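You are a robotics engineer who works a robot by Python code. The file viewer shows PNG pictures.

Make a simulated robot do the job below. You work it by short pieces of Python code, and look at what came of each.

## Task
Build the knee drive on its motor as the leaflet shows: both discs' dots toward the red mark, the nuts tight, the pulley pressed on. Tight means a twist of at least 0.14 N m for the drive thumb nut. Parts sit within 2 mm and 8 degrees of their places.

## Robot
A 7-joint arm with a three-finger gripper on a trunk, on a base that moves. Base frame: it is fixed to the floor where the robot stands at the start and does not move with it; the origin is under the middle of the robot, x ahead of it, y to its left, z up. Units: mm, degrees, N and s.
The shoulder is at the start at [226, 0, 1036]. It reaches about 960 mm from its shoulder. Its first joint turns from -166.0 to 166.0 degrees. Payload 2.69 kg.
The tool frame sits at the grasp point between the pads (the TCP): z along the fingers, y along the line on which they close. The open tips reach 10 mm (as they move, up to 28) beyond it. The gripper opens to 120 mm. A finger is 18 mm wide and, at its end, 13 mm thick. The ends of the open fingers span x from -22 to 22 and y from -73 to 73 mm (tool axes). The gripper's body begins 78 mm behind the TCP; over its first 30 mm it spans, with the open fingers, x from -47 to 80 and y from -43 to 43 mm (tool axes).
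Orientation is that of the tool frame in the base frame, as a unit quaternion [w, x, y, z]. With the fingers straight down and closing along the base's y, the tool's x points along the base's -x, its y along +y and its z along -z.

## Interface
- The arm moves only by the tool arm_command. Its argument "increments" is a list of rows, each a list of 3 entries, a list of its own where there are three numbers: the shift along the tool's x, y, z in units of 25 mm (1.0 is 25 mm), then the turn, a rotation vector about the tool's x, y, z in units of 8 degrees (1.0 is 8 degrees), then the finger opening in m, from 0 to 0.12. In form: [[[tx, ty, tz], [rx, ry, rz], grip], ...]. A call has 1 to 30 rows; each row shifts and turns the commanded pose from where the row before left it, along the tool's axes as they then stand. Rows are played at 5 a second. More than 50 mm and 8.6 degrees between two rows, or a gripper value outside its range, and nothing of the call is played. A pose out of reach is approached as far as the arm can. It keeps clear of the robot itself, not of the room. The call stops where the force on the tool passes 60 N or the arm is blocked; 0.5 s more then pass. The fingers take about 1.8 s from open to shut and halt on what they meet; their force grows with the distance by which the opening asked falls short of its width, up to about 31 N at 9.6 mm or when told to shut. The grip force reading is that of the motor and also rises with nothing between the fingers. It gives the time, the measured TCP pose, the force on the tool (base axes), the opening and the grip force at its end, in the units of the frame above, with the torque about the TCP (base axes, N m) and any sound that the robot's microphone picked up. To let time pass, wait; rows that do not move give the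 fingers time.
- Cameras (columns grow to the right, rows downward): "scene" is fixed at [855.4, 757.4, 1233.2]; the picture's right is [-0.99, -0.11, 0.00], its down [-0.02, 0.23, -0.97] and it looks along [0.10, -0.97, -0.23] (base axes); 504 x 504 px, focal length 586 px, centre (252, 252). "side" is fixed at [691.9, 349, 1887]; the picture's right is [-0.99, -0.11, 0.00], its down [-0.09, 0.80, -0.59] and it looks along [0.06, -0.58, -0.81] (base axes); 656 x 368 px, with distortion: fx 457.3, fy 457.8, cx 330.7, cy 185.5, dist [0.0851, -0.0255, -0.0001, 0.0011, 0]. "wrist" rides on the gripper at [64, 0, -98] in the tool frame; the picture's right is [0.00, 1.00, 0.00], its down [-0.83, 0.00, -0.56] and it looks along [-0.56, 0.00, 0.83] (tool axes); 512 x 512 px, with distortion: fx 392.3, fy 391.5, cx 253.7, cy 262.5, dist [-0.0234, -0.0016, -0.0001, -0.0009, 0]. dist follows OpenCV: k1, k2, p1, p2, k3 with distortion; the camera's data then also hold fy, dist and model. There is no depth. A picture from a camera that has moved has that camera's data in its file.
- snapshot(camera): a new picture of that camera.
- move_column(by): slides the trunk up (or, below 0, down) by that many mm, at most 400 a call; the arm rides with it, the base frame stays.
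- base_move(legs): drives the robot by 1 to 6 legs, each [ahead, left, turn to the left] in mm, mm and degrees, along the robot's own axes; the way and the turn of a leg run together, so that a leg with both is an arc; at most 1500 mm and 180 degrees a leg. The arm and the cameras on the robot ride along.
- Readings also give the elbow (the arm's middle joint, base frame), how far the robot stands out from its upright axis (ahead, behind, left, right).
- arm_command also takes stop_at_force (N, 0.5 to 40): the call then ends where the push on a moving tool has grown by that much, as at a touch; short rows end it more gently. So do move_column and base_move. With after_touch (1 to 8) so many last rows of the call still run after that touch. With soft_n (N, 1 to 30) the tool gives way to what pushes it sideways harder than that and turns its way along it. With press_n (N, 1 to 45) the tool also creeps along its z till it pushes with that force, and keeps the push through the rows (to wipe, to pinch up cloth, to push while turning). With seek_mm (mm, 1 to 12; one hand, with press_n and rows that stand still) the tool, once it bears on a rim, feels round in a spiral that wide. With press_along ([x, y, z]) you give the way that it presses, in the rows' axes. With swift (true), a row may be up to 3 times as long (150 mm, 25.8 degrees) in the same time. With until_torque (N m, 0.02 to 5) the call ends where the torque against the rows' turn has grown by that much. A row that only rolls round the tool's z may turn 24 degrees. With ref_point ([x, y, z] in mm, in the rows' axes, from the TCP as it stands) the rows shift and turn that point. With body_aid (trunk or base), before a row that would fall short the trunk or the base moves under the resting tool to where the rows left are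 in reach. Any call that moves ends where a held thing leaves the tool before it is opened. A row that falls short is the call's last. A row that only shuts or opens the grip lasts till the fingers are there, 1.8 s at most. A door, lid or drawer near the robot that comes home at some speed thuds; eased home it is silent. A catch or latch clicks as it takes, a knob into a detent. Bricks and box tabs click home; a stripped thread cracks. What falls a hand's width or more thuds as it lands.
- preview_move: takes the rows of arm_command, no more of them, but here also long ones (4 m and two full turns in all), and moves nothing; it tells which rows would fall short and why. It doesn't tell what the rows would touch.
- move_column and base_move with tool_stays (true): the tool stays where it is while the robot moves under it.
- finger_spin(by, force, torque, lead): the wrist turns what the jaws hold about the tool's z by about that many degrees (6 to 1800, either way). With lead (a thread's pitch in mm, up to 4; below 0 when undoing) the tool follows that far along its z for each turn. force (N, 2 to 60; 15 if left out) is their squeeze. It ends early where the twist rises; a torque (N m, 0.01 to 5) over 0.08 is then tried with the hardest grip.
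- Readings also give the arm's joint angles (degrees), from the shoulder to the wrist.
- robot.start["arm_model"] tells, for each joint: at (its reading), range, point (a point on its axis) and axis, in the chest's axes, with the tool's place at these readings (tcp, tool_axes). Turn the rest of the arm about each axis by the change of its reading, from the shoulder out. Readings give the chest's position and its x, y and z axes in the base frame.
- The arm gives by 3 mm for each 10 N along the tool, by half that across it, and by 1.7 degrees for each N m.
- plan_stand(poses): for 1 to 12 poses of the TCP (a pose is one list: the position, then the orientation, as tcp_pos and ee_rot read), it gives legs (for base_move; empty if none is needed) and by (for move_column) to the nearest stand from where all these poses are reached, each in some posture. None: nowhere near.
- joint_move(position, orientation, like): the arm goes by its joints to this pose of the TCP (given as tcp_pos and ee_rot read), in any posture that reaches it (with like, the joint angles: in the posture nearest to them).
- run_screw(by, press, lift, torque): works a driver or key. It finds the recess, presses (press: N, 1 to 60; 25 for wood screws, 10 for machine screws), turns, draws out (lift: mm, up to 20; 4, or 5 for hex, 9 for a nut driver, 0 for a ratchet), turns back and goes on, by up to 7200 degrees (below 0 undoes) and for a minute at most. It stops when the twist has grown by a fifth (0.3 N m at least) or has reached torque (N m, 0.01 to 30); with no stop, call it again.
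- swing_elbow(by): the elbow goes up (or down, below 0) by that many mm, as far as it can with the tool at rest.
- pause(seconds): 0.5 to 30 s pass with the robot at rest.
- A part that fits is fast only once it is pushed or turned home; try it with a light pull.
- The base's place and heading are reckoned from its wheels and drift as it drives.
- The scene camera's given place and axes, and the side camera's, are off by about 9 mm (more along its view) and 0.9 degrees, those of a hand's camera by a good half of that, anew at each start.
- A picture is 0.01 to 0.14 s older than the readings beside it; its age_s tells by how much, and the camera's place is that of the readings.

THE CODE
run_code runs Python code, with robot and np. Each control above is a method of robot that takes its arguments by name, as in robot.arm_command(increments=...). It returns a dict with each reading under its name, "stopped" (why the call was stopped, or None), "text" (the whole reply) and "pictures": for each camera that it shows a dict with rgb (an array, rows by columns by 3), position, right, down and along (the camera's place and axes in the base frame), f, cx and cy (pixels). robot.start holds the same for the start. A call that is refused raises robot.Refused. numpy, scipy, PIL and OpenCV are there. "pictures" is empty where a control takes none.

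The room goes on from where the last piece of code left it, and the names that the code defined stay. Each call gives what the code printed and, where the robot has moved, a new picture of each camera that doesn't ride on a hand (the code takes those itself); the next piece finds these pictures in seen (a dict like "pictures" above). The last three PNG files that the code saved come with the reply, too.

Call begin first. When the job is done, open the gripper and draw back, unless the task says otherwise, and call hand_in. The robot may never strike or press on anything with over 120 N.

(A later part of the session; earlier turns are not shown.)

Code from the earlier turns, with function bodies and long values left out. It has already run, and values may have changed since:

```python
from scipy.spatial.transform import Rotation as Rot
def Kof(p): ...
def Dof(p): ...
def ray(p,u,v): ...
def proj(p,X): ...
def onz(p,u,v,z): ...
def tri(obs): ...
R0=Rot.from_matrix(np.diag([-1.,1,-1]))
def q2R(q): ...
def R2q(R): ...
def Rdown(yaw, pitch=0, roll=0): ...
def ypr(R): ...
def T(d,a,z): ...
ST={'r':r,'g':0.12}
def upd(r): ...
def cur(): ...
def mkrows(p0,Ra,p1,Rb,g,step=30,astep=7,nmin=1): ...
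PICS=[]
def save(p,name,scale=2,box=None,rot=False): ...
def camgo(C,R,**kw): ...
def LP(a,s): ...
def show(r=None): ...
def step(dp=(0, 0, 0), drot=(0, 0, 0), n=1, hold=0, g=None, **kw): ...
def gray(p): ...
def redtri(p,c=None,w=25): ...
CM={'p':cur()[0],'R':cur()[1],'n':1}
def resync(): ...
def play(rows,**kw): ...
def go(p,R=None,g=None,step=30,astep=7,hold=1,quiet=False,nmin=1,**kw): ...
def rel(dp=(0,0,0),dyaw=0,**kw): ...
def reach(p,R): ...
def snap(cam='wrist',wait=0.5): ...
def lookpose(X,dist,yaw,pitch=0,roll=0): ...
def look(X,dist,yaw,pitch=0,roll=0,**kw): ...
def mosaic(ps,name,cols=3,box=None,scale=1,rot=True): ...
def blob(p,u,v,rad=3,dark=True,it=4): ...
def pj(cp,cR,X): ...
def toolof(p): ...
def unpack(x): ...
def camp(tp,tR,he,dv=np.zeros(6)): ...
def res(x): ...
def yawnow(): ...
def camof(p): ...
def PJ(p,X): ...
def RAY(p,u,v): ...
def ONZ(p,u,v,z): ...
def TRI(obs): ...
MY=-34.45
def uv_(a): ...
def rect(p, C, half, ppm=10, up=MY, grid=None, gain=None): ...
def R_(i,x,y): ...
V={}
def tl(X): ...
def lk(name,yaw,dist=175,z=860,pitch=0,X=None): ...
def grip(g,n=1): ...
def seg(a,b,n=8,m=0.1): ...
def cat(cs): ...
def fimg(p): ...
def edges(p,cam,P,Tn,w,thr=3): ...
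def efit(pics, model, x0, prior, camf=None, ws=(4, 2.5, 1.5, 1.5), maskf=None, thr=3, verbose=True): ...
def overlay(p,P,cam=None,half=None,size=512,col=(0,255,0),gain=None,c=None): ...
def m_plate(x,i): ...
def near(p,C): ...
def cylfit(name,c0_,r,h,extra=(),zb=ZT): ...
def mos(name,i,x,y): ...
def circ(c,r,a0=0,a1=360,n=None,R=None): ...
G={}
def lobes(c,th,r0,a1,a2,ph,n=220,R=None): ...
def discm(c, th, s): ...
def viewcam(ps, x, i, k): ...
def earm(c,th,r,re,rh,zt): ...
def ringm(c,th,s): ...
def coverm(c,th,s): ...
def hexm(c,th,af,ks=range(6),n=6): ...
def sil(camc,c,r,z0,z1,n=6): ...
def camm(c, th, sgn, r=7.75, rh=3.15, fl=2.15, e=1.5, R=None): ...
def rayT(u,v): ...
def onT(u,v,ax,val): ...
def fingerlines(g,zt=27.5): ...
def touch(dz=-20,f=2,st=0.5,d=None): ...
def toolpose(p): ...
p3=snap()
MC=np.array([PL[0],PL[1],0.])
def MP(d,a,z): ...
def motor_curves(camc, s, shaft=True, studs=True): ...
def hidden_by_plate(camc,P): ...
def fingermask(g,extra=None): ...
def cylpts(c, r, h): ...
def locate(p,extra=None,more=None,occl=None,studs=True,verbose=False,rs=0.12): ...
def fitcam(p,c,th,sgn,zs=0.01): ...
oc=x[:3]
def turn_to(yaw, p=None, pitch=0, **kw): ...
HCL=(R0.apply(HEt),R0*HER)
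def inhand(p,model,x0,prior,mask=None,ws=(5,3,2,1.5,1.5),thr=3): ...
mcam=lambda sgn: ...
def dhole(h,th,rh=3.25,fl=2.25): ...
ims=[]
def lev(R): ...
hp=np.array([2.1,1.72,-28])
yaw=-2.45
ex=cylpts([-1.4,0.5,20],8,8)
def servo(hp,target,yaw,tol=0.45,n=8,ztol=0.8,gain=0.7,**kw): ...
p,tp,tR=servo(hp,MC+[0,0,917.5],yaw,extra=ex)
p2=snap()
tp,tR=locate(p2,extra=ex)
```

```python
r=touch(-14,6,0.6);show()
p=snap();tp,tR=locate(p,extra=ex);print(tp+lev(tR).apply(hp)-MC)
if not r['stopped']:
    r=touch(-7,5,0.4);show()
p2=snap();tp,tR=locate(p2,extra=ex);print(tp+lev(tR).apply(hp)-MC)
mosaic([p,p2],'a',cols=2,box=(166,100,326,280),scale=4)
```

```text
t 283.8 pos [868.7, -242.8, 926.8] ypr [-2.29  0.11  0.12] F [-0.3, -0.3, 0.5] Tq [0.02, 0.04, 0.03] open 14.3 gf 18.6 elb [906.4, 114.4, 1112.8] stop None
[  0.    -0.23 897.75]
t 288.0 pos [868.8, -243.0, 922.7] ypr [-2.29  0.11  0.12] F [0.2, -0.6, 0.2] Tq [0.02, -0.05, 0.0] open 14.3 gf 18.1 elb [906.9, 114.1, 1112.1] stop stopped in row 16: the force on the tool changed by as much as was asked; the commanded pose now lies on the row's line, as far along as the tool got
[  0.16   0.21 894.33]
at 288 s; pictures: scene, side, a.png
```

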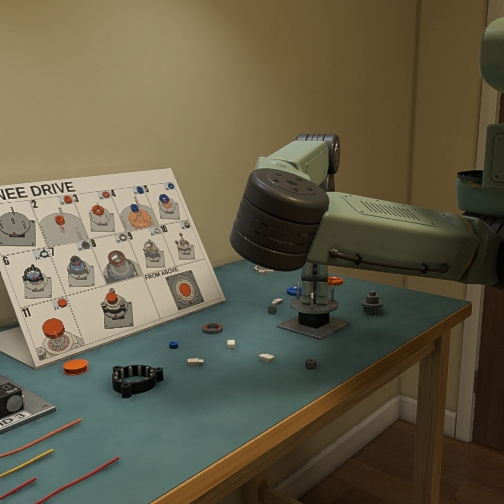

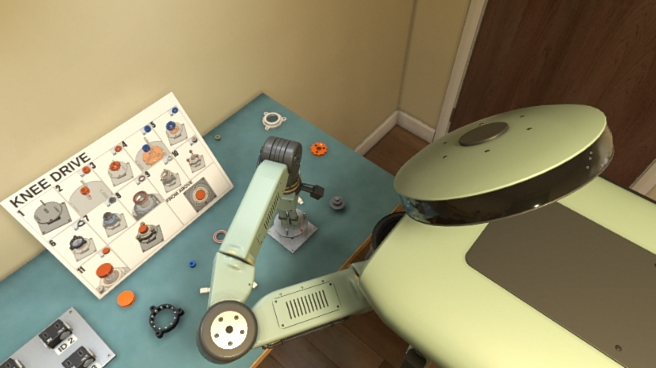

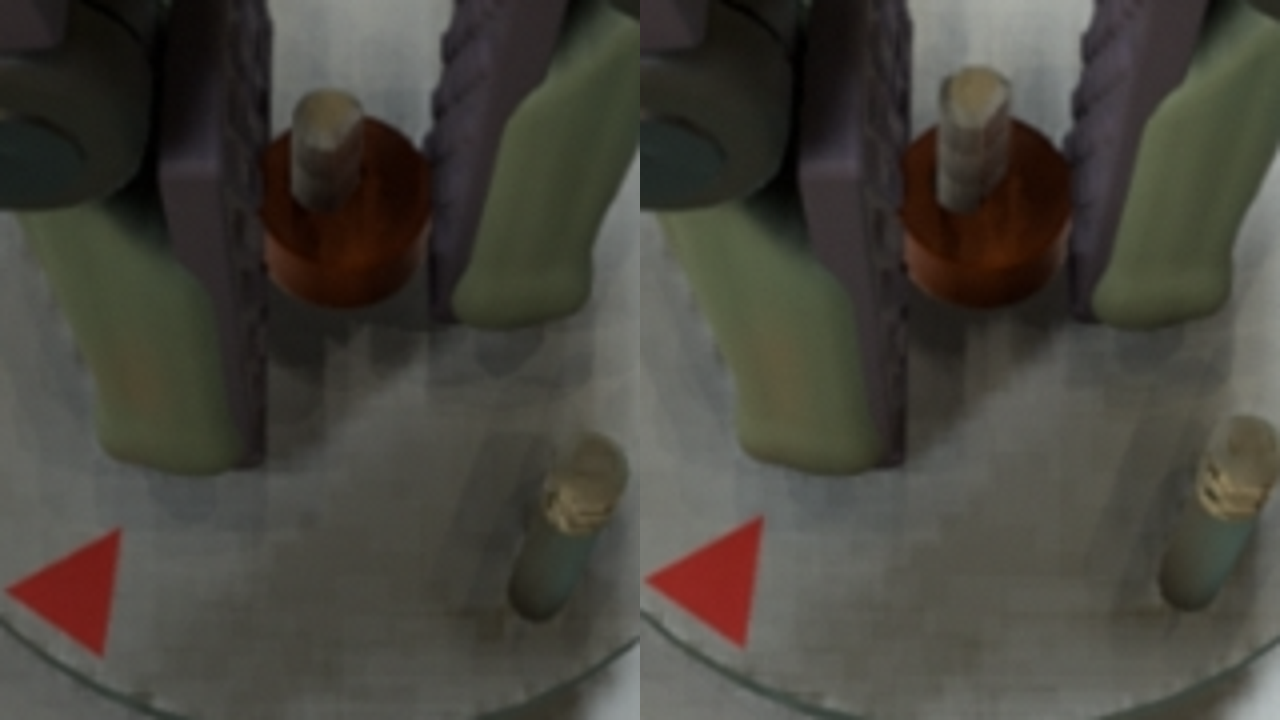

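```python
grip(0.023,2);rel([0,0,40],step=6,quiet=True);show()
p=look(MC+[0,0,903],175,-10,quiet=True)
locate(p,occl=[cylpts(MC+[0,0,895],9,22)],verbose=True)
x,im=fitcam(p,MC+1.5*uv_(MY-90)+[0,0,902.8],MY-90,1)
xx=efit([p],lambda x,i:circ(x[:3],7.75,near(p,MC)-130,near(p,MC)+130),x[:3],[1,1,.01]);print((xx-MC)@uv_(MY),(xx-MC)@uv_(MY+90))
mosaic([im],'a',rot=False)
STUD=[MC+36*uv_(MY+120*k) for k in range(3)]
def rectdist(q,x0,x1,y0,y1): return np.hypot(max(x0-q[0],0,q[0]-x1),max(y0-q[1],0,q[1]-y1))
def discplan(sgn):
    C=MC+sgn*1.5*uv_(MY-90)
    for side in (0,1):
      for k in range(-11,11):
        yaw=MY+180+sgn*8.18+90+180*side+32.727*k
        if not -90<yaw<250: continue
        w1,w2=(24.0,25) if side==0 else (25,24)
        out=[]
        for s in(-3,-2,-1,0,1,2,3):
            cl=9
            for S in STUD:
                q=Rot.from_euler('z',-yaw,degrees=True).apply(S-C)+[s,0,0]
                cl=min(cl,rectdist(q,-22,22,w1,w1+18)-2.5,rectdist(q,-9,9,-w2-18,-w2)-2.5)
            out.append(cl)
        if max(out)>0: print('side',side,'yaw',round(yaw,1),np.array(out))
discplan(1);print();discplan(-1)
```

```text
t 291.0 pos [869.5, -242.0, 961.7] ypr [-2.29  0.11  0.12] F [0.2, 0.6, 0.1] Tq [-0.01, 0.0, 0.02] open 22.4 gf 0.0 elb [905.1, 108.2, 1127.6] stop None
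fit [-0.78  0.49 -0.65 -0.19 -0.07  0.02] n 110 med 0.09 inl 1.0
fit [ 870.1  -242.04  902.8  -119.03] n 73 med 0.29 inl 0.75
fit [ 870.15 -242.07  902.8 ] n 43 med 0.19 inl 0.93
-0.263678597373322 -1.3898659393299353
side 0 yaw -83.5 [-2.5  -2.5  -2.5  -2.06 -1.06 -0.06  0.94]
side 0 yaw -50.8 [ 0.41 -0.59 -1.59 -2.5  -2.5  -2.5  -2.5 ]
side 1 yaw 194.6 [ 3.21  2.21  1.21  0.21 -0.79 -1.79 -2.5 ]

side 0 yaw 161.9 [-2.5  -2.5  -2.5  -2.5  -1.59 -0.59  0.41]
side 0 yaw 194.6 [ 0.94 -0.06 -1.06 -2.06 -2.5  -2.5  -2.5 ]
side 1 yaw 80.1 [ 0.74 -0.26 -1.26 -2.26 -2.5  -2.5  -2.5 ]
at 292 s; pictures: scene, side, a.png
```

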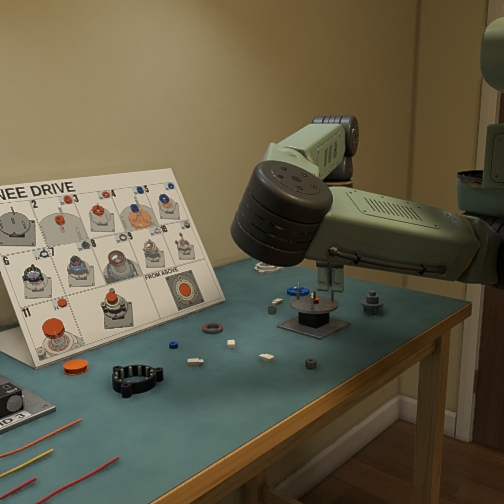

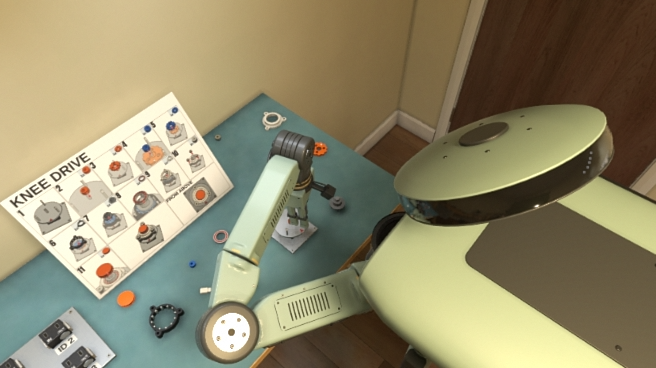

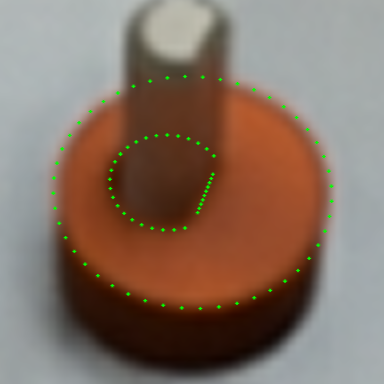

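```python
DS={1:np.array([23.53,1.485,-0.18,8.18,7.95,14.62,4.29,17.18,2.68,60]),-1:np.array([23.53,1.485,-0.18,-8.18,7.95,14.62,4.29,17.18,2.68,60])}
def unmasked(p,extra=None):
    FM=fingermask(p['open'],extra)
    def f(p_,q,P):
        ui=np.clip(q.round().astype(int),0,511);return ~FM[ui[:,1],ui[:,0]]
    return f
def fitdisc(p,c,th,sgn,zs=1.5):
    m=lambda x,i:discm(x[:3],x[3],DS[sgn])
    x=efit([p],m,[*c,th],[3,3,zs,5],ws=(5,3,2,1.5),maskf=unmasked(p));return x,overlay(p,m(x,0)[0],size=512)
def tohand(p,X):
    tp,tR=toolpose(p);return lev(tR).inv().apply(np.array(X)-tp)
od=G['odisc'][:3].copy();yaw=194.6+(G['odisc'][3]-145.55)
rel([0,0,20],quiet=True)
want=np.array([-3,-0.4,0])
P=od-lev(Rdown(yaw)).apply(want);print(yaw)
go([P[0],P[1],975],Rdown(yaw),g=0.064,quiet=True)
go([P[0],P[1],898],step=15)
p=snap();x,im=fitdisc(p,od,G['odisc'][3],1);h=tohand(p,x[:3]);print(h,x[3]-ypr(toolpose(p)[1])[0])
e=h-want;e[2]=0
go(CM['p']+lev(CM['R']).apply(e)+[0,0,-14],step=3,stop_at_force=3)
r=touch(-12,2,0.4);show()
rel([0,0,0.8],quiet=True)
p2=snap();x,im2=fitdisc(p2,od,G['odisc'][3],1);h=tohand(p2,x[:3]);print(h,x[3]-ypr(toolpose(p2)[1])[0])
mosaic([im,im2],'a',rot=False)
```

```text
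-58.40930567160157
t 297.2 pos [839.5, -524.2, 897.2] ypr [-58.15   0.06  -0.1 ] F [-0.3, 0.4, -0.2] Tq [-0.01, 0.03, -0.02] open 63.7 gf 0.0 elb [949.2, -181.1, 1093.5] stop None
   err [ 1.75  0.79 -0.8 ] J [-22.1, 99.2, 83.0, 100.6, 79.7, 94.9, 125.2]
fit [ 834.76 -522.64  857.51 -107.49] n 340 med 0.08 inl 1.0
[ -3.2   -3.08 -40.37] -49.27733093126213
t 299.0 pos [836.4, -525.1, 883.2] ypr [-58.15   0.06  -0.1 ] F [-0.7, -0.1, -0.1] Tq [-0.03, 0.0, -0.02] open 63.7 gf 0.0 elb [948.9, -182.3, 1088.7] stop None
   err [ 0.68  0.97 -0.64] J [-21.8, 98.2, 84.3, 101.1, 80.8, 93.8, 124.7]
t 303.4 pos [835.6, -525.2, 876.3] ypr [-58.15  -0.     0.  ] F [0.0, 0.2, 0.6] Tq [0.02, -0.01, 0.04] open 63.7 gf 0.1 elb [946.5, -181.4, 1086.7] stop stopped in row 19: the force on the tool changed by as much as was asked; the commanded pose now lies on the row's line, as far along as the tool got
fit [ 835.26 -522.7   858.3  -107.47] n 340 med 0.1 inl 1.0
[ -2.23   1.3  -19.54] -49.26272431675176
at 304 s; pictures: scene, side, a.png
```

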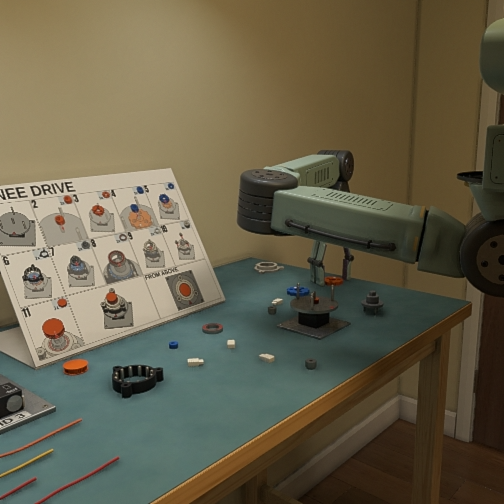

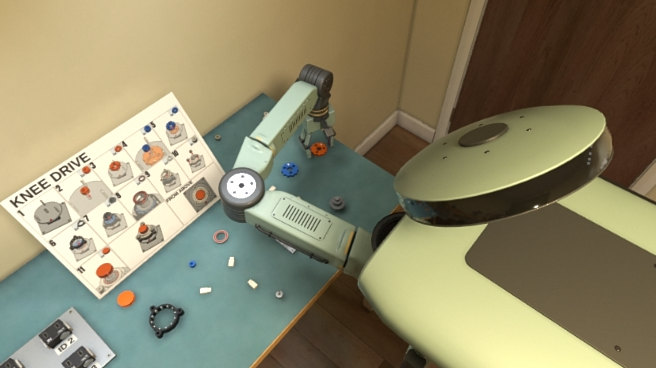

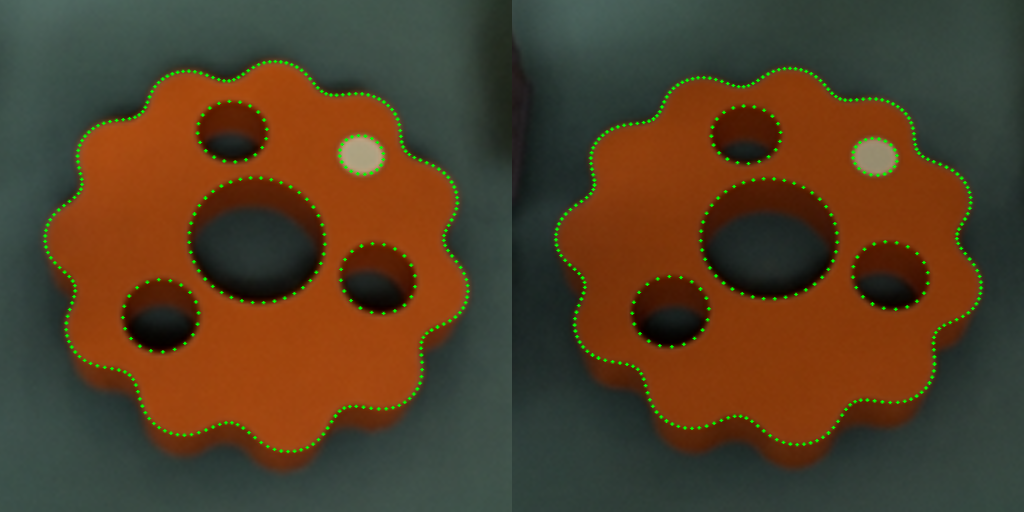

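```python
e=h-want;e[2]=0.3
go(CM['p']+lev(CM['R']).apply(e),quiet=True)
p2=snap();x,im2=fitdisc(p2,od,G['odisc'][3],1);h=tohand(p2,x[:3]);print(h)
grip(0.041,3);show()
rel([0,0,25],step=6,quiet=True)
def tilted(cur_,c,a,b):
    R=Rot.from_rotvec(np.radians([a,b,0]));P,Tn=cur_;return np.array(c)+R.apply(P-np.array(c)),R.apply(Tn)
def inhand(p,model,x0,prior,ws=(5,3,2,1.5,1.5),thr=3):
    x=efit([p],lambda x,i:model(x),x0,prior,camf=lambda x,i:HCL,ws=ws,maskf=unmasked(p),thr=thr)
    return x,overlay(p,model(x)[0],HCL,size=640,gain=0.8)
mdisc=lambda sgn:(lambda x:tilted(discm(x[:3],x[3],DS[sgn]),x[:3],x[4],x[5]))
p=snap();H,im=inhand(p,mdisc(1),[*h,-49.3,0,0],[3,3,1,5,2,2]);show()
mosaic([im],'a',rot=False)
def studclear(H,yaw,C,w=None):
    w=w or ST['r']['opening']/2
    out=[]
    for S in STUD:
        q=Rot.from_euler('z',-yaw,degrees=True).apply(S-C)+[H[0],H[1],0]
        out.append(min(rectdist(q,-22,22,w,w+18)-2.5,rectdist(q,-9,9,-w-18,-w)-2.5))
    return np.array(out)
print(145.55-H[3],studclear(H,145.55-H[3],MC+1.5*uv_(MY-90)))
```

```text
fit [ 835.88 -522.46  857.9  -107.48] n 340 med 0.11 inl 0.99
[ -3.14  -0.55 -19.46]
t 306.5 pos [837.3, -524.3, 878.2] ypr [-58.15  -0.     0.  ] F [-0.2, -0.2, -0.3] Tq [-0.01, -0.04, 0.02] open 47.8 gf 18.0 elb [951.5, -181.7, 1084.5] stop None
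fit [ -3.06  -0.29 -19.87 -49.72  -0.24   0.34] n 251 med 0.14 inl 0.97
t 308.4 pos [837.8, -526.7, 901.8] ypr [-58.15  -0.     0.  ] F [-0.3, -0.4, 0.1] Tq [0.0, -0.01, -0.02] open 47.8 gf 18.4 elb [945.1, -183.9, 1092.5] stop None
195.26984116931666 [ 2.97  4.85 18.38]
at 308 s; pictures: scene, side, a.png
```

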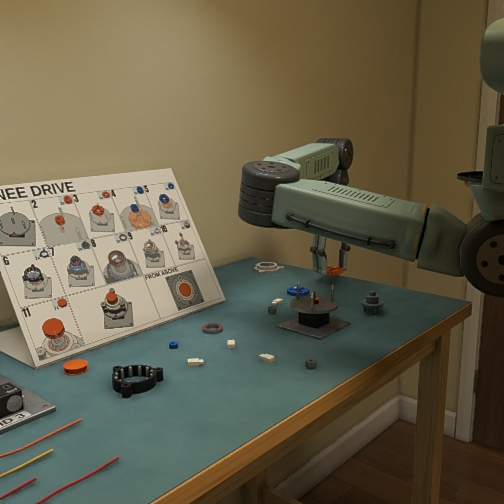

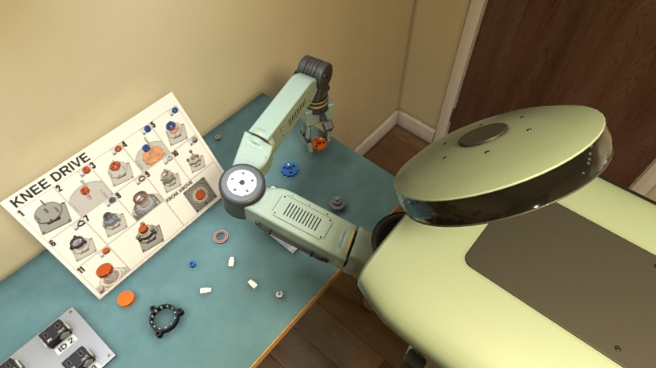

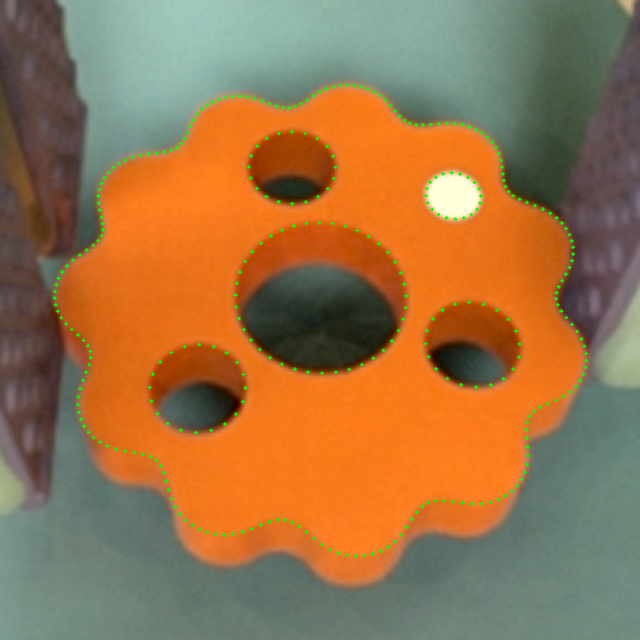

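```python
yaw=145.55-H[3];hp=np.array([H[0],H[1],-27.6]);C1=np.array([870.2,-242.15,0]);ex=cylpts([-H[0],H[1],19.8],25.5,8)
rel([0,0,68],step=15,quiet=True)
P=C1-lev(Rdown(yaw)).apply([H[0],H[1],0])
turn_to(yaw,[P[0],P[1],968],step=20)
p,tp,tR=servo(hp,C1+[0,0,929],yaw,extra=ex,tol=0.7,n=4,ztol=1.5)
H2,im=inhand(p,mdisc(1),H,[3,3,1,5,2,2])
mosaic([overlay(p,p['P'],size=900)],'a',rot=False)
```

```text
t 318.4 pos [868.0, -242.4, 970.2] ypr [-164.71   -0.      0.  ] F [-0.6, -0.8, 0.1] Tq [0.0, 0.01, -0.02] open 47.8 gf 18.6 elb [878.9, 116.7, 1177.4] stop None
   err [0.67 0.83 2.2 ] J [-74.3, 111.1, 66.2, 132.3, 58.7, 92.2, -111.8]
  servo e [ -1.16  -0.   -13.76] yaw 0.13 tilt [-0.21 -0.07] F [0.6, 0.4, -0.8] cmd-true [-0.94  0.21 -1.91]
  servo e [-0.17 -0.59  0.62] yaw 0.14 tilt [-0.24 -0.06] F [-0.4, -0.4, -0.8] cmd-true [-0.95 -0.24 -1.05]
fit [ -3.03  -0.31 -19.96 -49.6   -0.03   0.3 ] n 270 med 0.13 inl 0.97
at 320 s; pictures: scene, side, a.png
```

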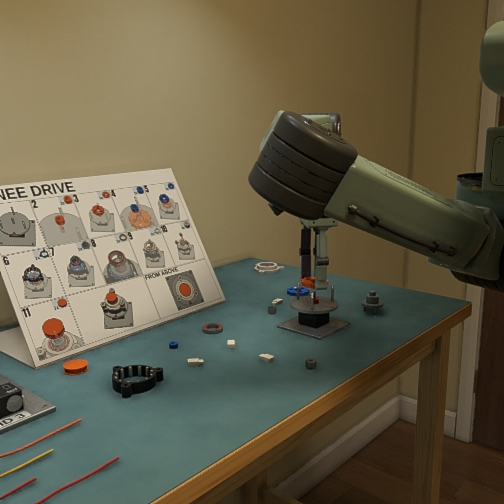

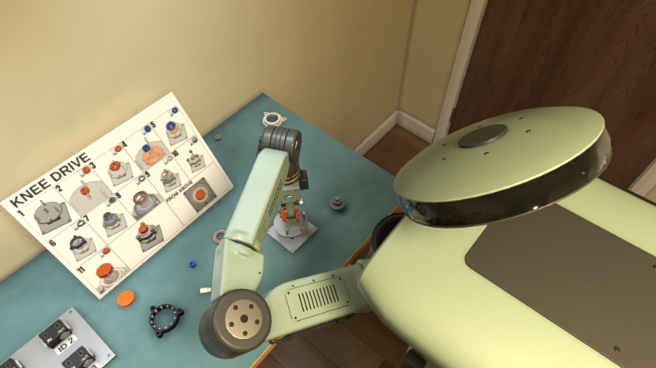

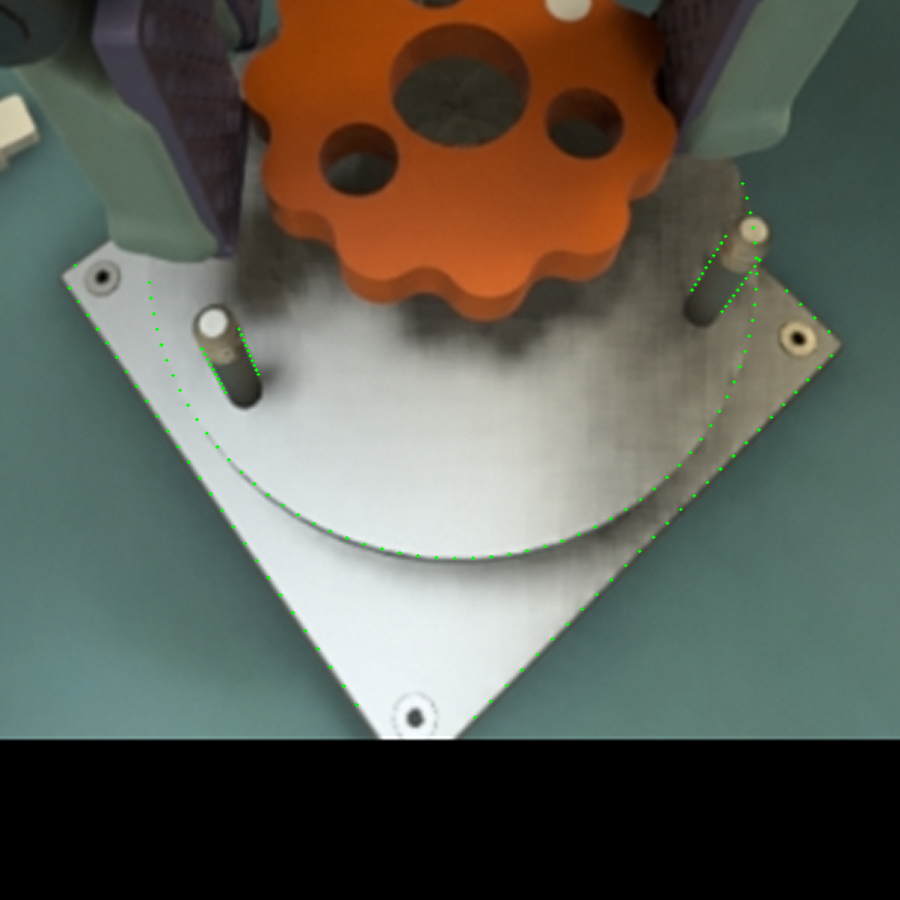

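```python
r=touch(-24,3,0.85);show()
if not r['stopped']:
    p,tp,tR=servo(hp,C1+[0,0,904],yaw,extra=ex,tol=0.55,n=5,ztol=1.0)
    r=touch(-11,5,0.4);show()
p2=snap();tp,tR=locate(p2,extra=ex);print(tp+lev(tR).apply(hp)-C1,ypr(tR))
H2,im=inhand(p2,mdisc(1),H,[3,3,1,5,2,2])
mosaic([p,p2],'a',cols=2,box=(106,60,376,330),scale=2.8)
```

```text
t 326.5 pos [866.2, -244.5, 932.3] ypr [-164.83   -0.13   -0.1 ] F [-0.9, 0.9, -0.3] Tq [-0.04, 0.03, -0.03] open 47.8 gf 18.4 elb [882.8, 117.9, 1162.4] stop None
  servo e [-0.61  0.07 -0.5 ] yaw 0.14 tilt [-0.14  0.05] F [0.3, -0.7, 0.3] cmd-true [-1.47  0.04 -0.9 ]
  servo e [-0.6   0.13  0.48] yaw 0.15 tilt [-0.23 -0.04] F [0.0, -0.4, -0.1] cmd-true [-1.59  0.2  -0.18]
  servo e [-0.65  0.06 -0.41] yaw 0.14 tilt [-0.15  0.04] F [0.3, 0.2, -0.8] cmd-true [-1.59  0.08 -0.43]
  servo e [ 0.35  0.2  -0.38] yaw 0.13 tilt [-0.16  0.01] F [-0.4, 1.0, -0.7] cmd-true [-1.26  0.25 -0.34]
t 332.5 pos [865.8, -244.2, 929.6] ypr [-164.83   -0.13   -0.1 ] F [-0.2, -0.5, 1.0] Tq [-0.01, 0.01, 0.0] open 47.8 gf 18.3 elb [883.8, 116.8, 1161.7] stop stopped in row 10: the force on the tool changed by as much as was asked; the commanded pose now lies on the row's line, as far along as the tool got
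[ -0.73  -0.26 902.54] [-164.89   -0.23   -0.01]
fit [ -3.02  -0.31 -19.97 -49.58   0.15   0.12] n 270 med 0.11 inl 0.99
at 333 s; pictures: scene, side, a.png
```

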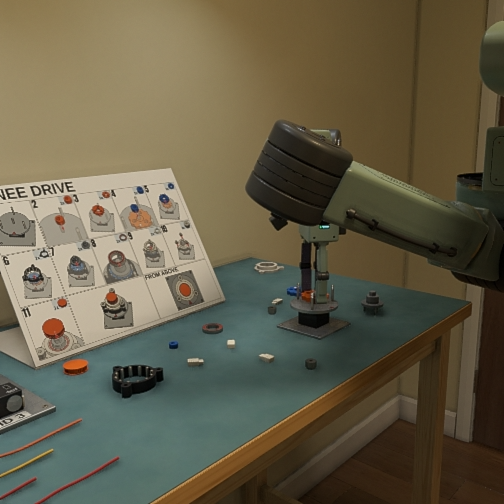

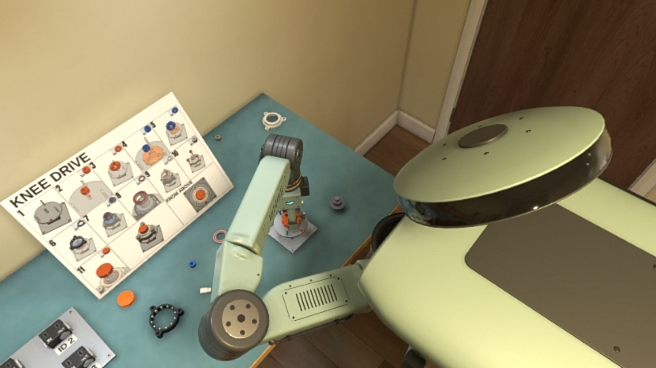

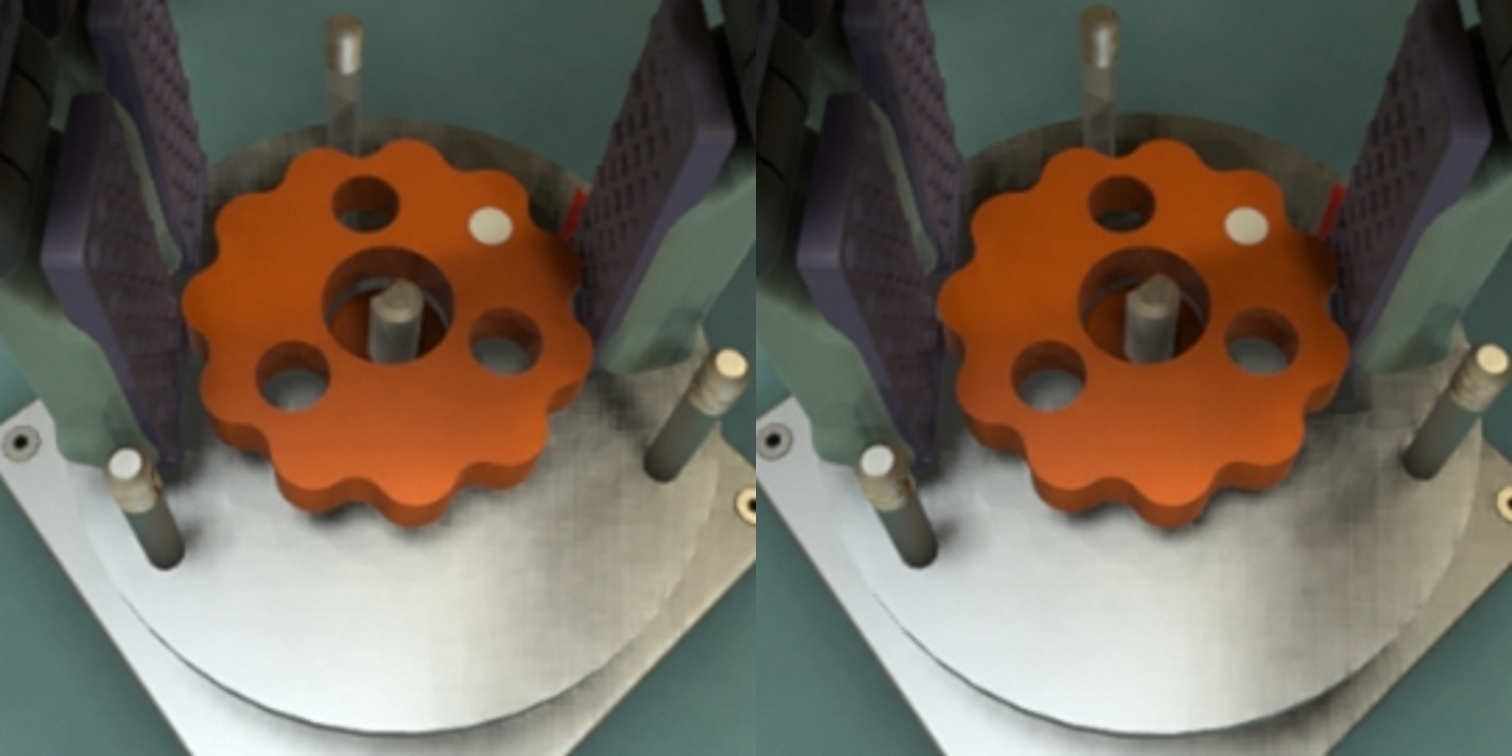

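```python
def state(hp,C,**kw):
    p=snap();tp,tR=locate(p,**kw);q=tp+lev(tR).apply(hp)-C;print('  at',q,'ypr',ypr(tR),'F',ST['r']['force'],'cmd-true',CM['p']-tp);return p,q
rel([0.9,0.25,0.3],quiet=True)
p,q=state(hp,C1,extra=ex)
r=touch(-4,5,0.3);show()
p2,q=state(hp,C1,extra=ex)
mosaic([p,p2],'a',cols=2,box=(176,130,306,260),scale=5)
```

```text
at [  0.29  -0.14 903.56] ypr [-164.88   -0.23   -0.03] F [0.0, -0.2, 0.0] cmd-true [-0.88  0.23 -0.92]
t 336.9 pos [866.7, -242.4, 930.3] ypr [-164.83   -0.13   -0.1 ] F [-0.4, -1.1, 0.9] Tq [-0.02, 0.04, 0.02] open 47.8 gf 18.7 elb [883.9, 118.1, 1163.5] stop stopped in row 12: the force on the tool changed by as much as was asked; the commanded pose now lies on the row's line, as far along as the tool got
  at [ -0.09   0.24 902.4 ] ypr [-164.86   -0.15    0.03] F [-0.5, 0.1, 0.0] cmd-true [-0.53 -0.19  0.31]
at 337 s; pictures: scene, side, a.png
```

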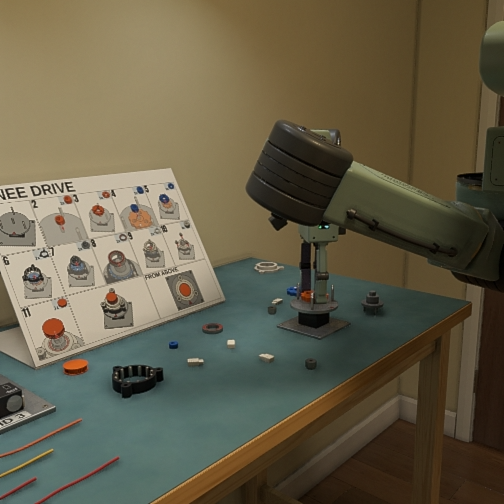

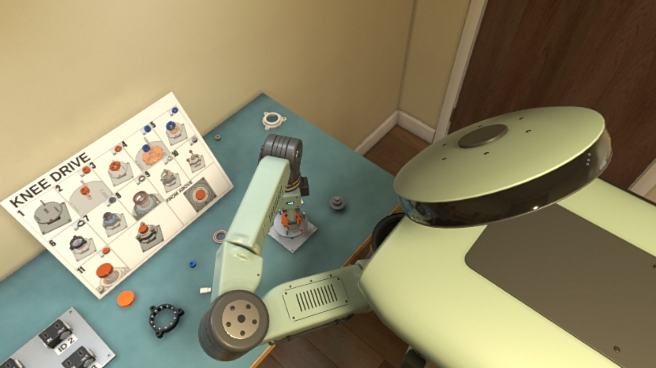

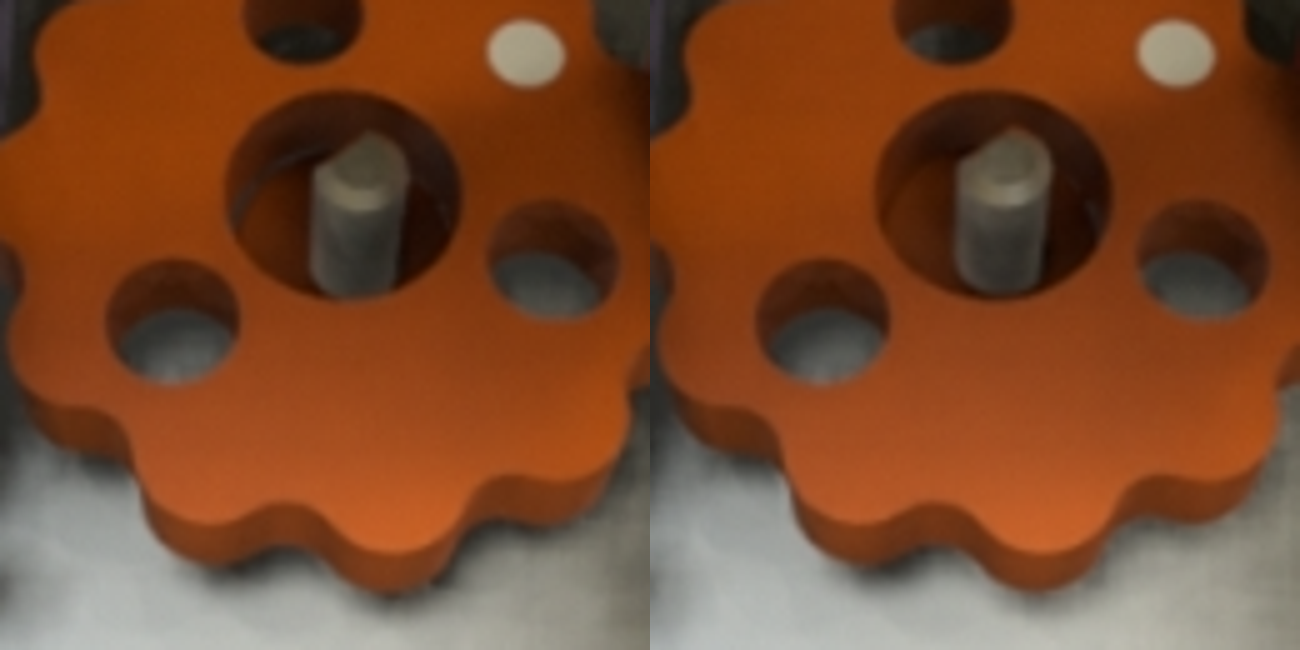

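```python
def seek(n=6,mm=1.5,rows=3):
    p0,Ra=CM['p'].copy(),CM['R']
    r=play([[[0,0,0],[0,0,0],ST['g']]]*rows,press_n=n,seek_mm=mm);CM['R']=Ra
    print(r['text'].split('chest axes')[1].split('\n',1)[-1]);show();return r
r=seek(6,1.5)
p2,q=state(hp,C1,extra=ex)
H2,im=inhand(p2,mdisc(1),H,[3,3,1,5,2,2])
mosaic([p2],'a',cols=2,box=(106,60,376,330),scale=3)
```

```text
: [[0.8339, -0.552, 0.0004], [0.552, 0.8339, 0.0003], [-0.0005, 0.0, 1.0]]
t 355.5 pos [867.2, -242.2, 921.9] ypr [-164.13    0.13    0.1 ] F [-2.4, -3.0, 5.9] Tq [0.08, 0.02, -0.01] open 47.8 gf 18.3 elb [881.9, 118.2, 1168.1] stop None
  at [  0.24   0.75 894.47] ypr [-164.04    0.02    0.18] F [-1.4, -3.4, 6.0] cmd-true [-0.37  0.23 -0.17]
fit [ -3.05  -0.28 -19.85 -49.57  -0.1    0.13] n 263 med 0.14 inl 0.91
at 356 s; pictures: scene, side, a.png
```

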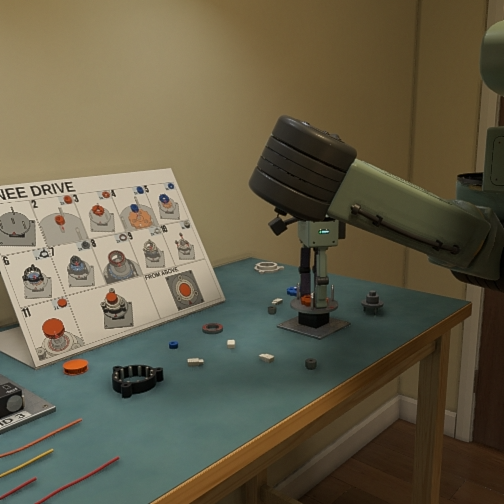

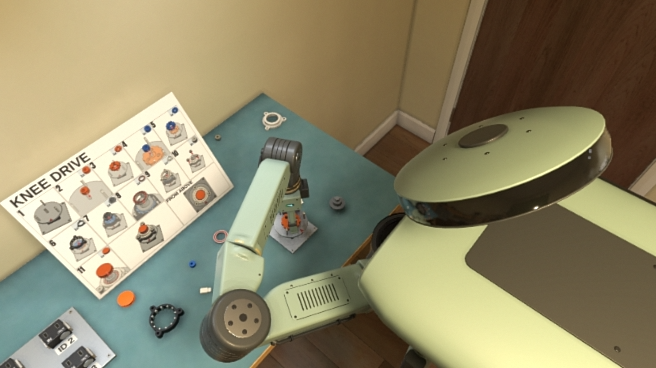

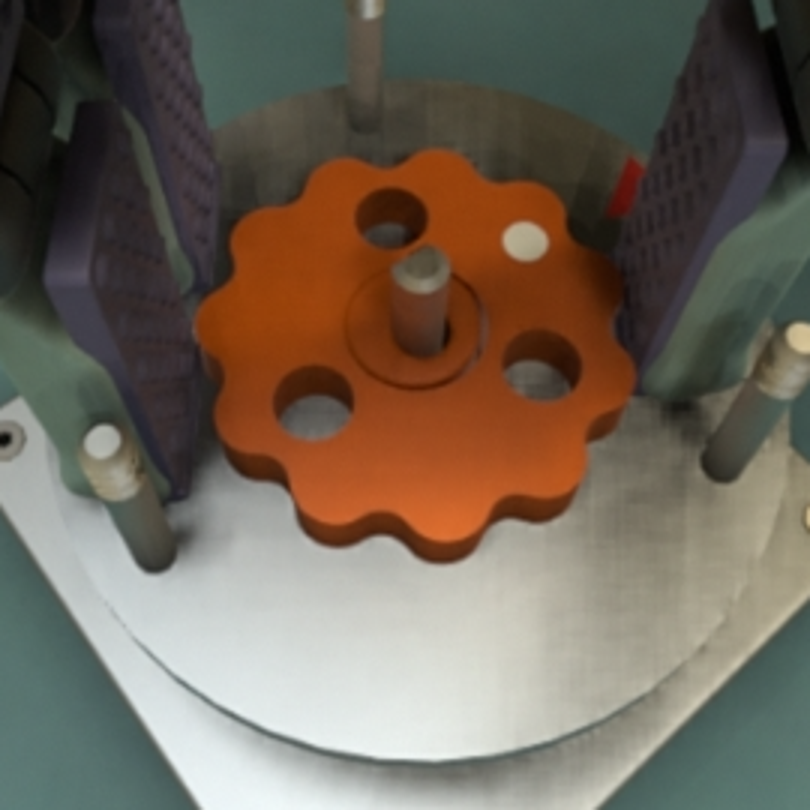

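```python
def pivot(hp,dyaw,dp=(0,0,0),**kw):
    q=CM['p']+lev(CM['R']).apply(hp);R=Rot.from_euler('z',dyaw,degrees=True)*CM['R']
    return go(q+np.array(dp)-lev(R).apply(hp),R,**kw)
pivot(hp,-0.84,(-0.35,-1.1,1.6),quiet=True)
p,q=state(hp,C1,extra=ex)
H2,im=inhand(p,mdisc(1),H,[3,3,1,5,2,2]);print('dot',ypr(toolpose(p)[1])[0]+H2[3]+360)
```

```text
at [  0.54   0.43 894.54] ypr [-165.53    0.15    0.23] F [-2.2, -0.5, -0.8] cmd-true [-1.06 -0.62  1.35]
fit [ -3.04  -0.29 -19.88 -49.55  -0.08   0.09] n 264 med 0.13 inl 0.91
dot 144.91380477063808
at 357 s; pictures: scene, side
```

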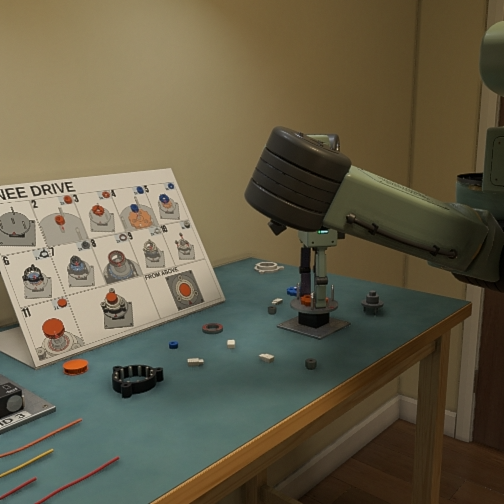

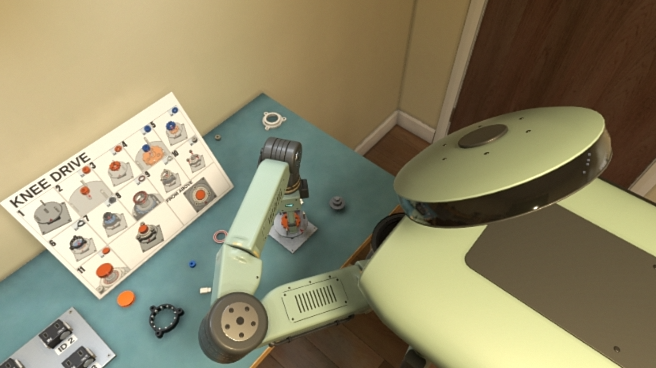

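```python
pivot(hp,0.6,(-0.4,-0.2,0),quiet=True)
p,q=state(hp,C1,extra=ex);print('dot',ypr(toolpose(p)[1])[0]+H2[3]+360)
grip(0.056,2)
r=touch(40,4,1.4);show()
resync()
def checkdisc(yaws,sgn,z,occ):
    out=[];ims=[]
    for yw in yaws:
        P,R=lookpose(MC+[0,0,905],180,yw);turn_to(yw,P,g=0.1);p=snap()
        locate(p,occl=occ,verbose=True)
        x,im=fitdisc(p,MC+sgn*1.5*uv_(MY-90)+[0,0,z],145.55,sgn);ims.append(im);out.append(x)
        print('   d,a',(x[:3]-MC)@uv_(MY),(x[:3]-MC)@uv_(MY+90))
    return out,ims
rel([0,0,5],quiet=True)
o,ims=checkdisc([146,20],1,902.4,[cylpts(MC+[0,0,895],27,8)])
mosaic(ims,'a',rot=False)
```

```text
at [  0.4    0.68 894.51] ypr [-165.16    0.07    0.32] F [-0.8, -3.8, 3.2] cmd-true [-1.27 -1.12  1.39]
dot 145.28968534194934
t 365.2 pos [867.9, -242.7, 962.7] ypr [-165.07    0.14    0.21] F [-0.5, 0.4, -0.5] Tq [0.02, -0.03, 0.0] open 55.6 gf 0.0 elb [878.4, 115.4, 1171.2] stop None
t 367.7 pos [898.6, -261.4, 955.6] ypr [145.7    0.1   -0.33] F [-0.1, 0.1, 0.2] Tq [0.01, -0.01, 0.0] open 99.5 gf 0.0 elb [912.5, 94.0, 1126.7] stop None
   err [-2.46 -0.15 -0.98] J [-67.6, 103.2, 68.6, 127.3, 66.4, 98.7, -63.2]
fit [ 0.14 -0.48 -0.5  -0.07 -0.01 -0.04] n 232 med 0.08 inl 0.96
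fit [ 869.95 -241.16  901.27  145.32] n 340 med 0.15 inl 0.91
   d,a -0.9405826255935843 -0.7556722163689009
t 372.2 pos [838.0, -253.5, 955.1] ypr [20.04  0.45 -0.08] F [0.9, -0.7, -0.9] Tq [0.01, -0.03, 0.02] open 99.5 gf 0.0 elb [912.6, 92.9, 1125.8] stop None
   err [ 0.75 -0.09 -1.48] J [-67.7, 103.1, 63.7, 136.6, 62.0, 97.7, 52.6]
fit [-0.1  -0.49 -0.39 -0.03 -0.05 -0.08] n 257 med 0.11 inl 0.93
fit [ 871.64 -241.44  901.09  145.34] n 332 med 0.14 inl 0.89
   d,a 0.6093361904467287 -0.0315162421638699
at 373 s; pictures: scene, side, a.png
```

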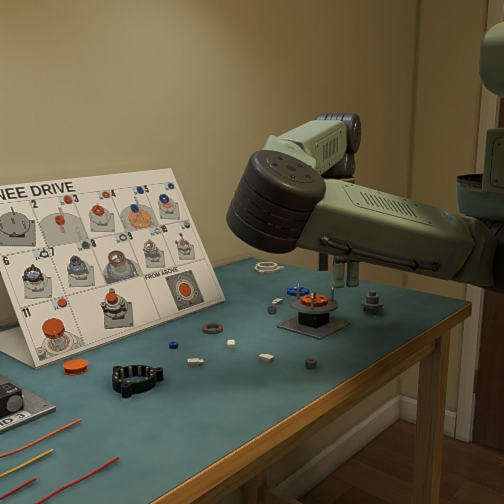

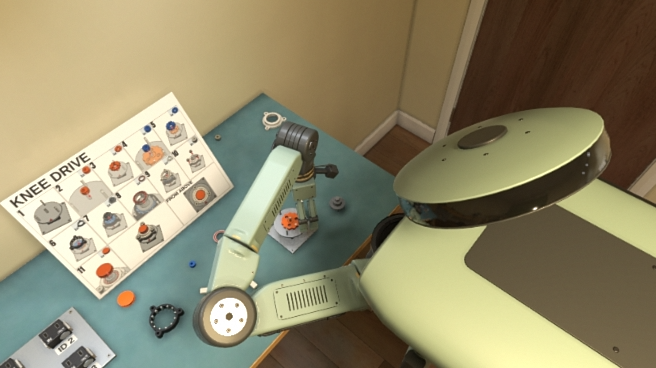

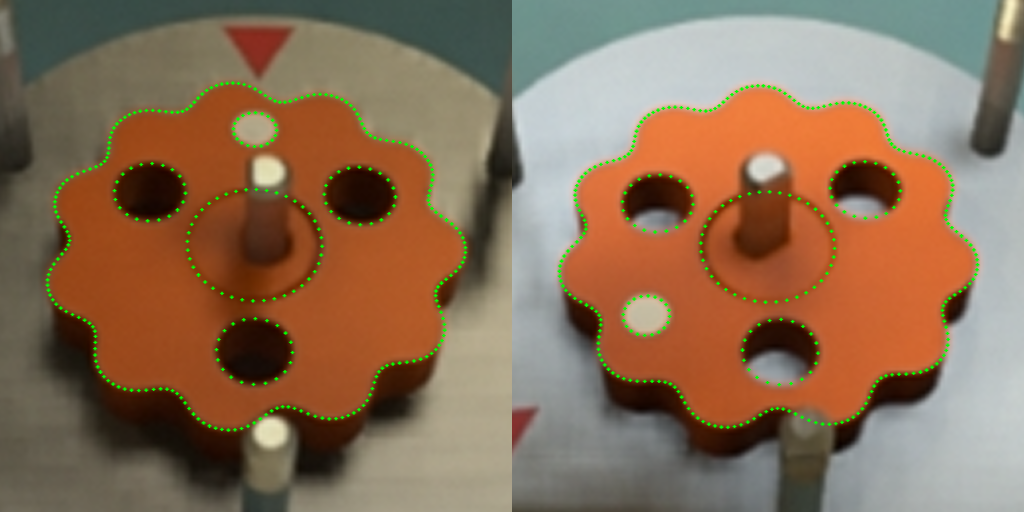

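```python
occ1=[cylpts(MC+[0,0,895],27,8)]
turn_to(145.55,MP(0,-7.5,962),g=0.07)
p,tp,tR=servo(np.zeros(3),MP(0,-7.5,958),145.55,occl=occ1,tol=0.8,n=3,ztol=2)
r=touch(-34,3,1.2);show()
p,q=state(np.zeros(3),MC,occl=occ1);print(q@uv_(MY),q@uv_(MY+90))
r=touch(d=-6*uv_(MY+90),f=2.5,st=0.25);show()
p2,q=state(np.zeros(3),MC,occl=occ1);print(q@uv_(MY),q@uv_(MY+90))
x,im=fitdisc(p2,MP(0,-1.5,902.8),145.55,1,zs=0.001);print('   d,a',(x[:3]-MC)@uv_(MY),(x[:3]-MC)@uv_(MY+90))
mosaic([p,p2],'a',cols=2,box=(76,60,376,330),scale=2.5)
```

```text
t 376.7 pos [866.5, -246.2, 961.4] ypr [145.67   0.19   0.18] F [-0.1, -0.2, 0.0] Tq [-0.06, 0.0, -0.01] open 69.7 gf 0.0 elb [885.4, 115.7, 1170.9] stop None
   err [-0.41  1.06 -0.6 ] J [-73.4, 110.1, 67.5, 132.8, 60.1, 91.7, -63.0]
  servo e [-1.41 -0.35 -3.89] yaw 0.13 tilt [-0.06  0.17] F [-0.1, 1.0, 0.5] cmd-true [-1.49 -0.13 -0.01]
  servo e [ 0.   -0.12 -0.02] yaw 0.17 tilt [-0.02  0.14] F [-0.1, -0.9, 0.6] cmd-true [-1.39 -0.1  -0.27]
t 384.5 pos [866.2, -245.8, 922.9] ypr [145.34   0.08   0.14] F [-0.1, 0.1, -0.3] Tq [-0.02, -0.03, 0.0] open 69.7 gf 0.1 elb [889.9, 114.6, 1154.7] stop None
  at [ -4.59  -5.13 922.13] ypr [145.38  -0.14   0.21] F [0.4, -0.2, -0.3] cmd-true [-0.9  -0.74  1.45]
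-0.8867280724714347 -6.8296541845714716
t 390.3 pos [862.0, -250.6, 922.0] ypr [145.34   0.08   0.14] F [-0.1, 0.9, 0.9] Tq [0.08, -0.04, 0.0] open 69.7 gf 0.6 elb [895.3, 110.1, 1157.3] stop None
  at [ -7.76  -9.95 922.1 ] ypr [145.4   -0.13   0.18] F [1.3, 0.6, 0.8] cmd-true [-1.19 -0.61  1.16]
-0.7684994933400131 -12.591531567693577
fit [ 869.84 -242.98  902.8   146.13] n 308 med 0.47 inl 0.66
   d,a -0.006523899980805092 -2.313844845162686
at 391 s; pictures: scene, side, a.png
```

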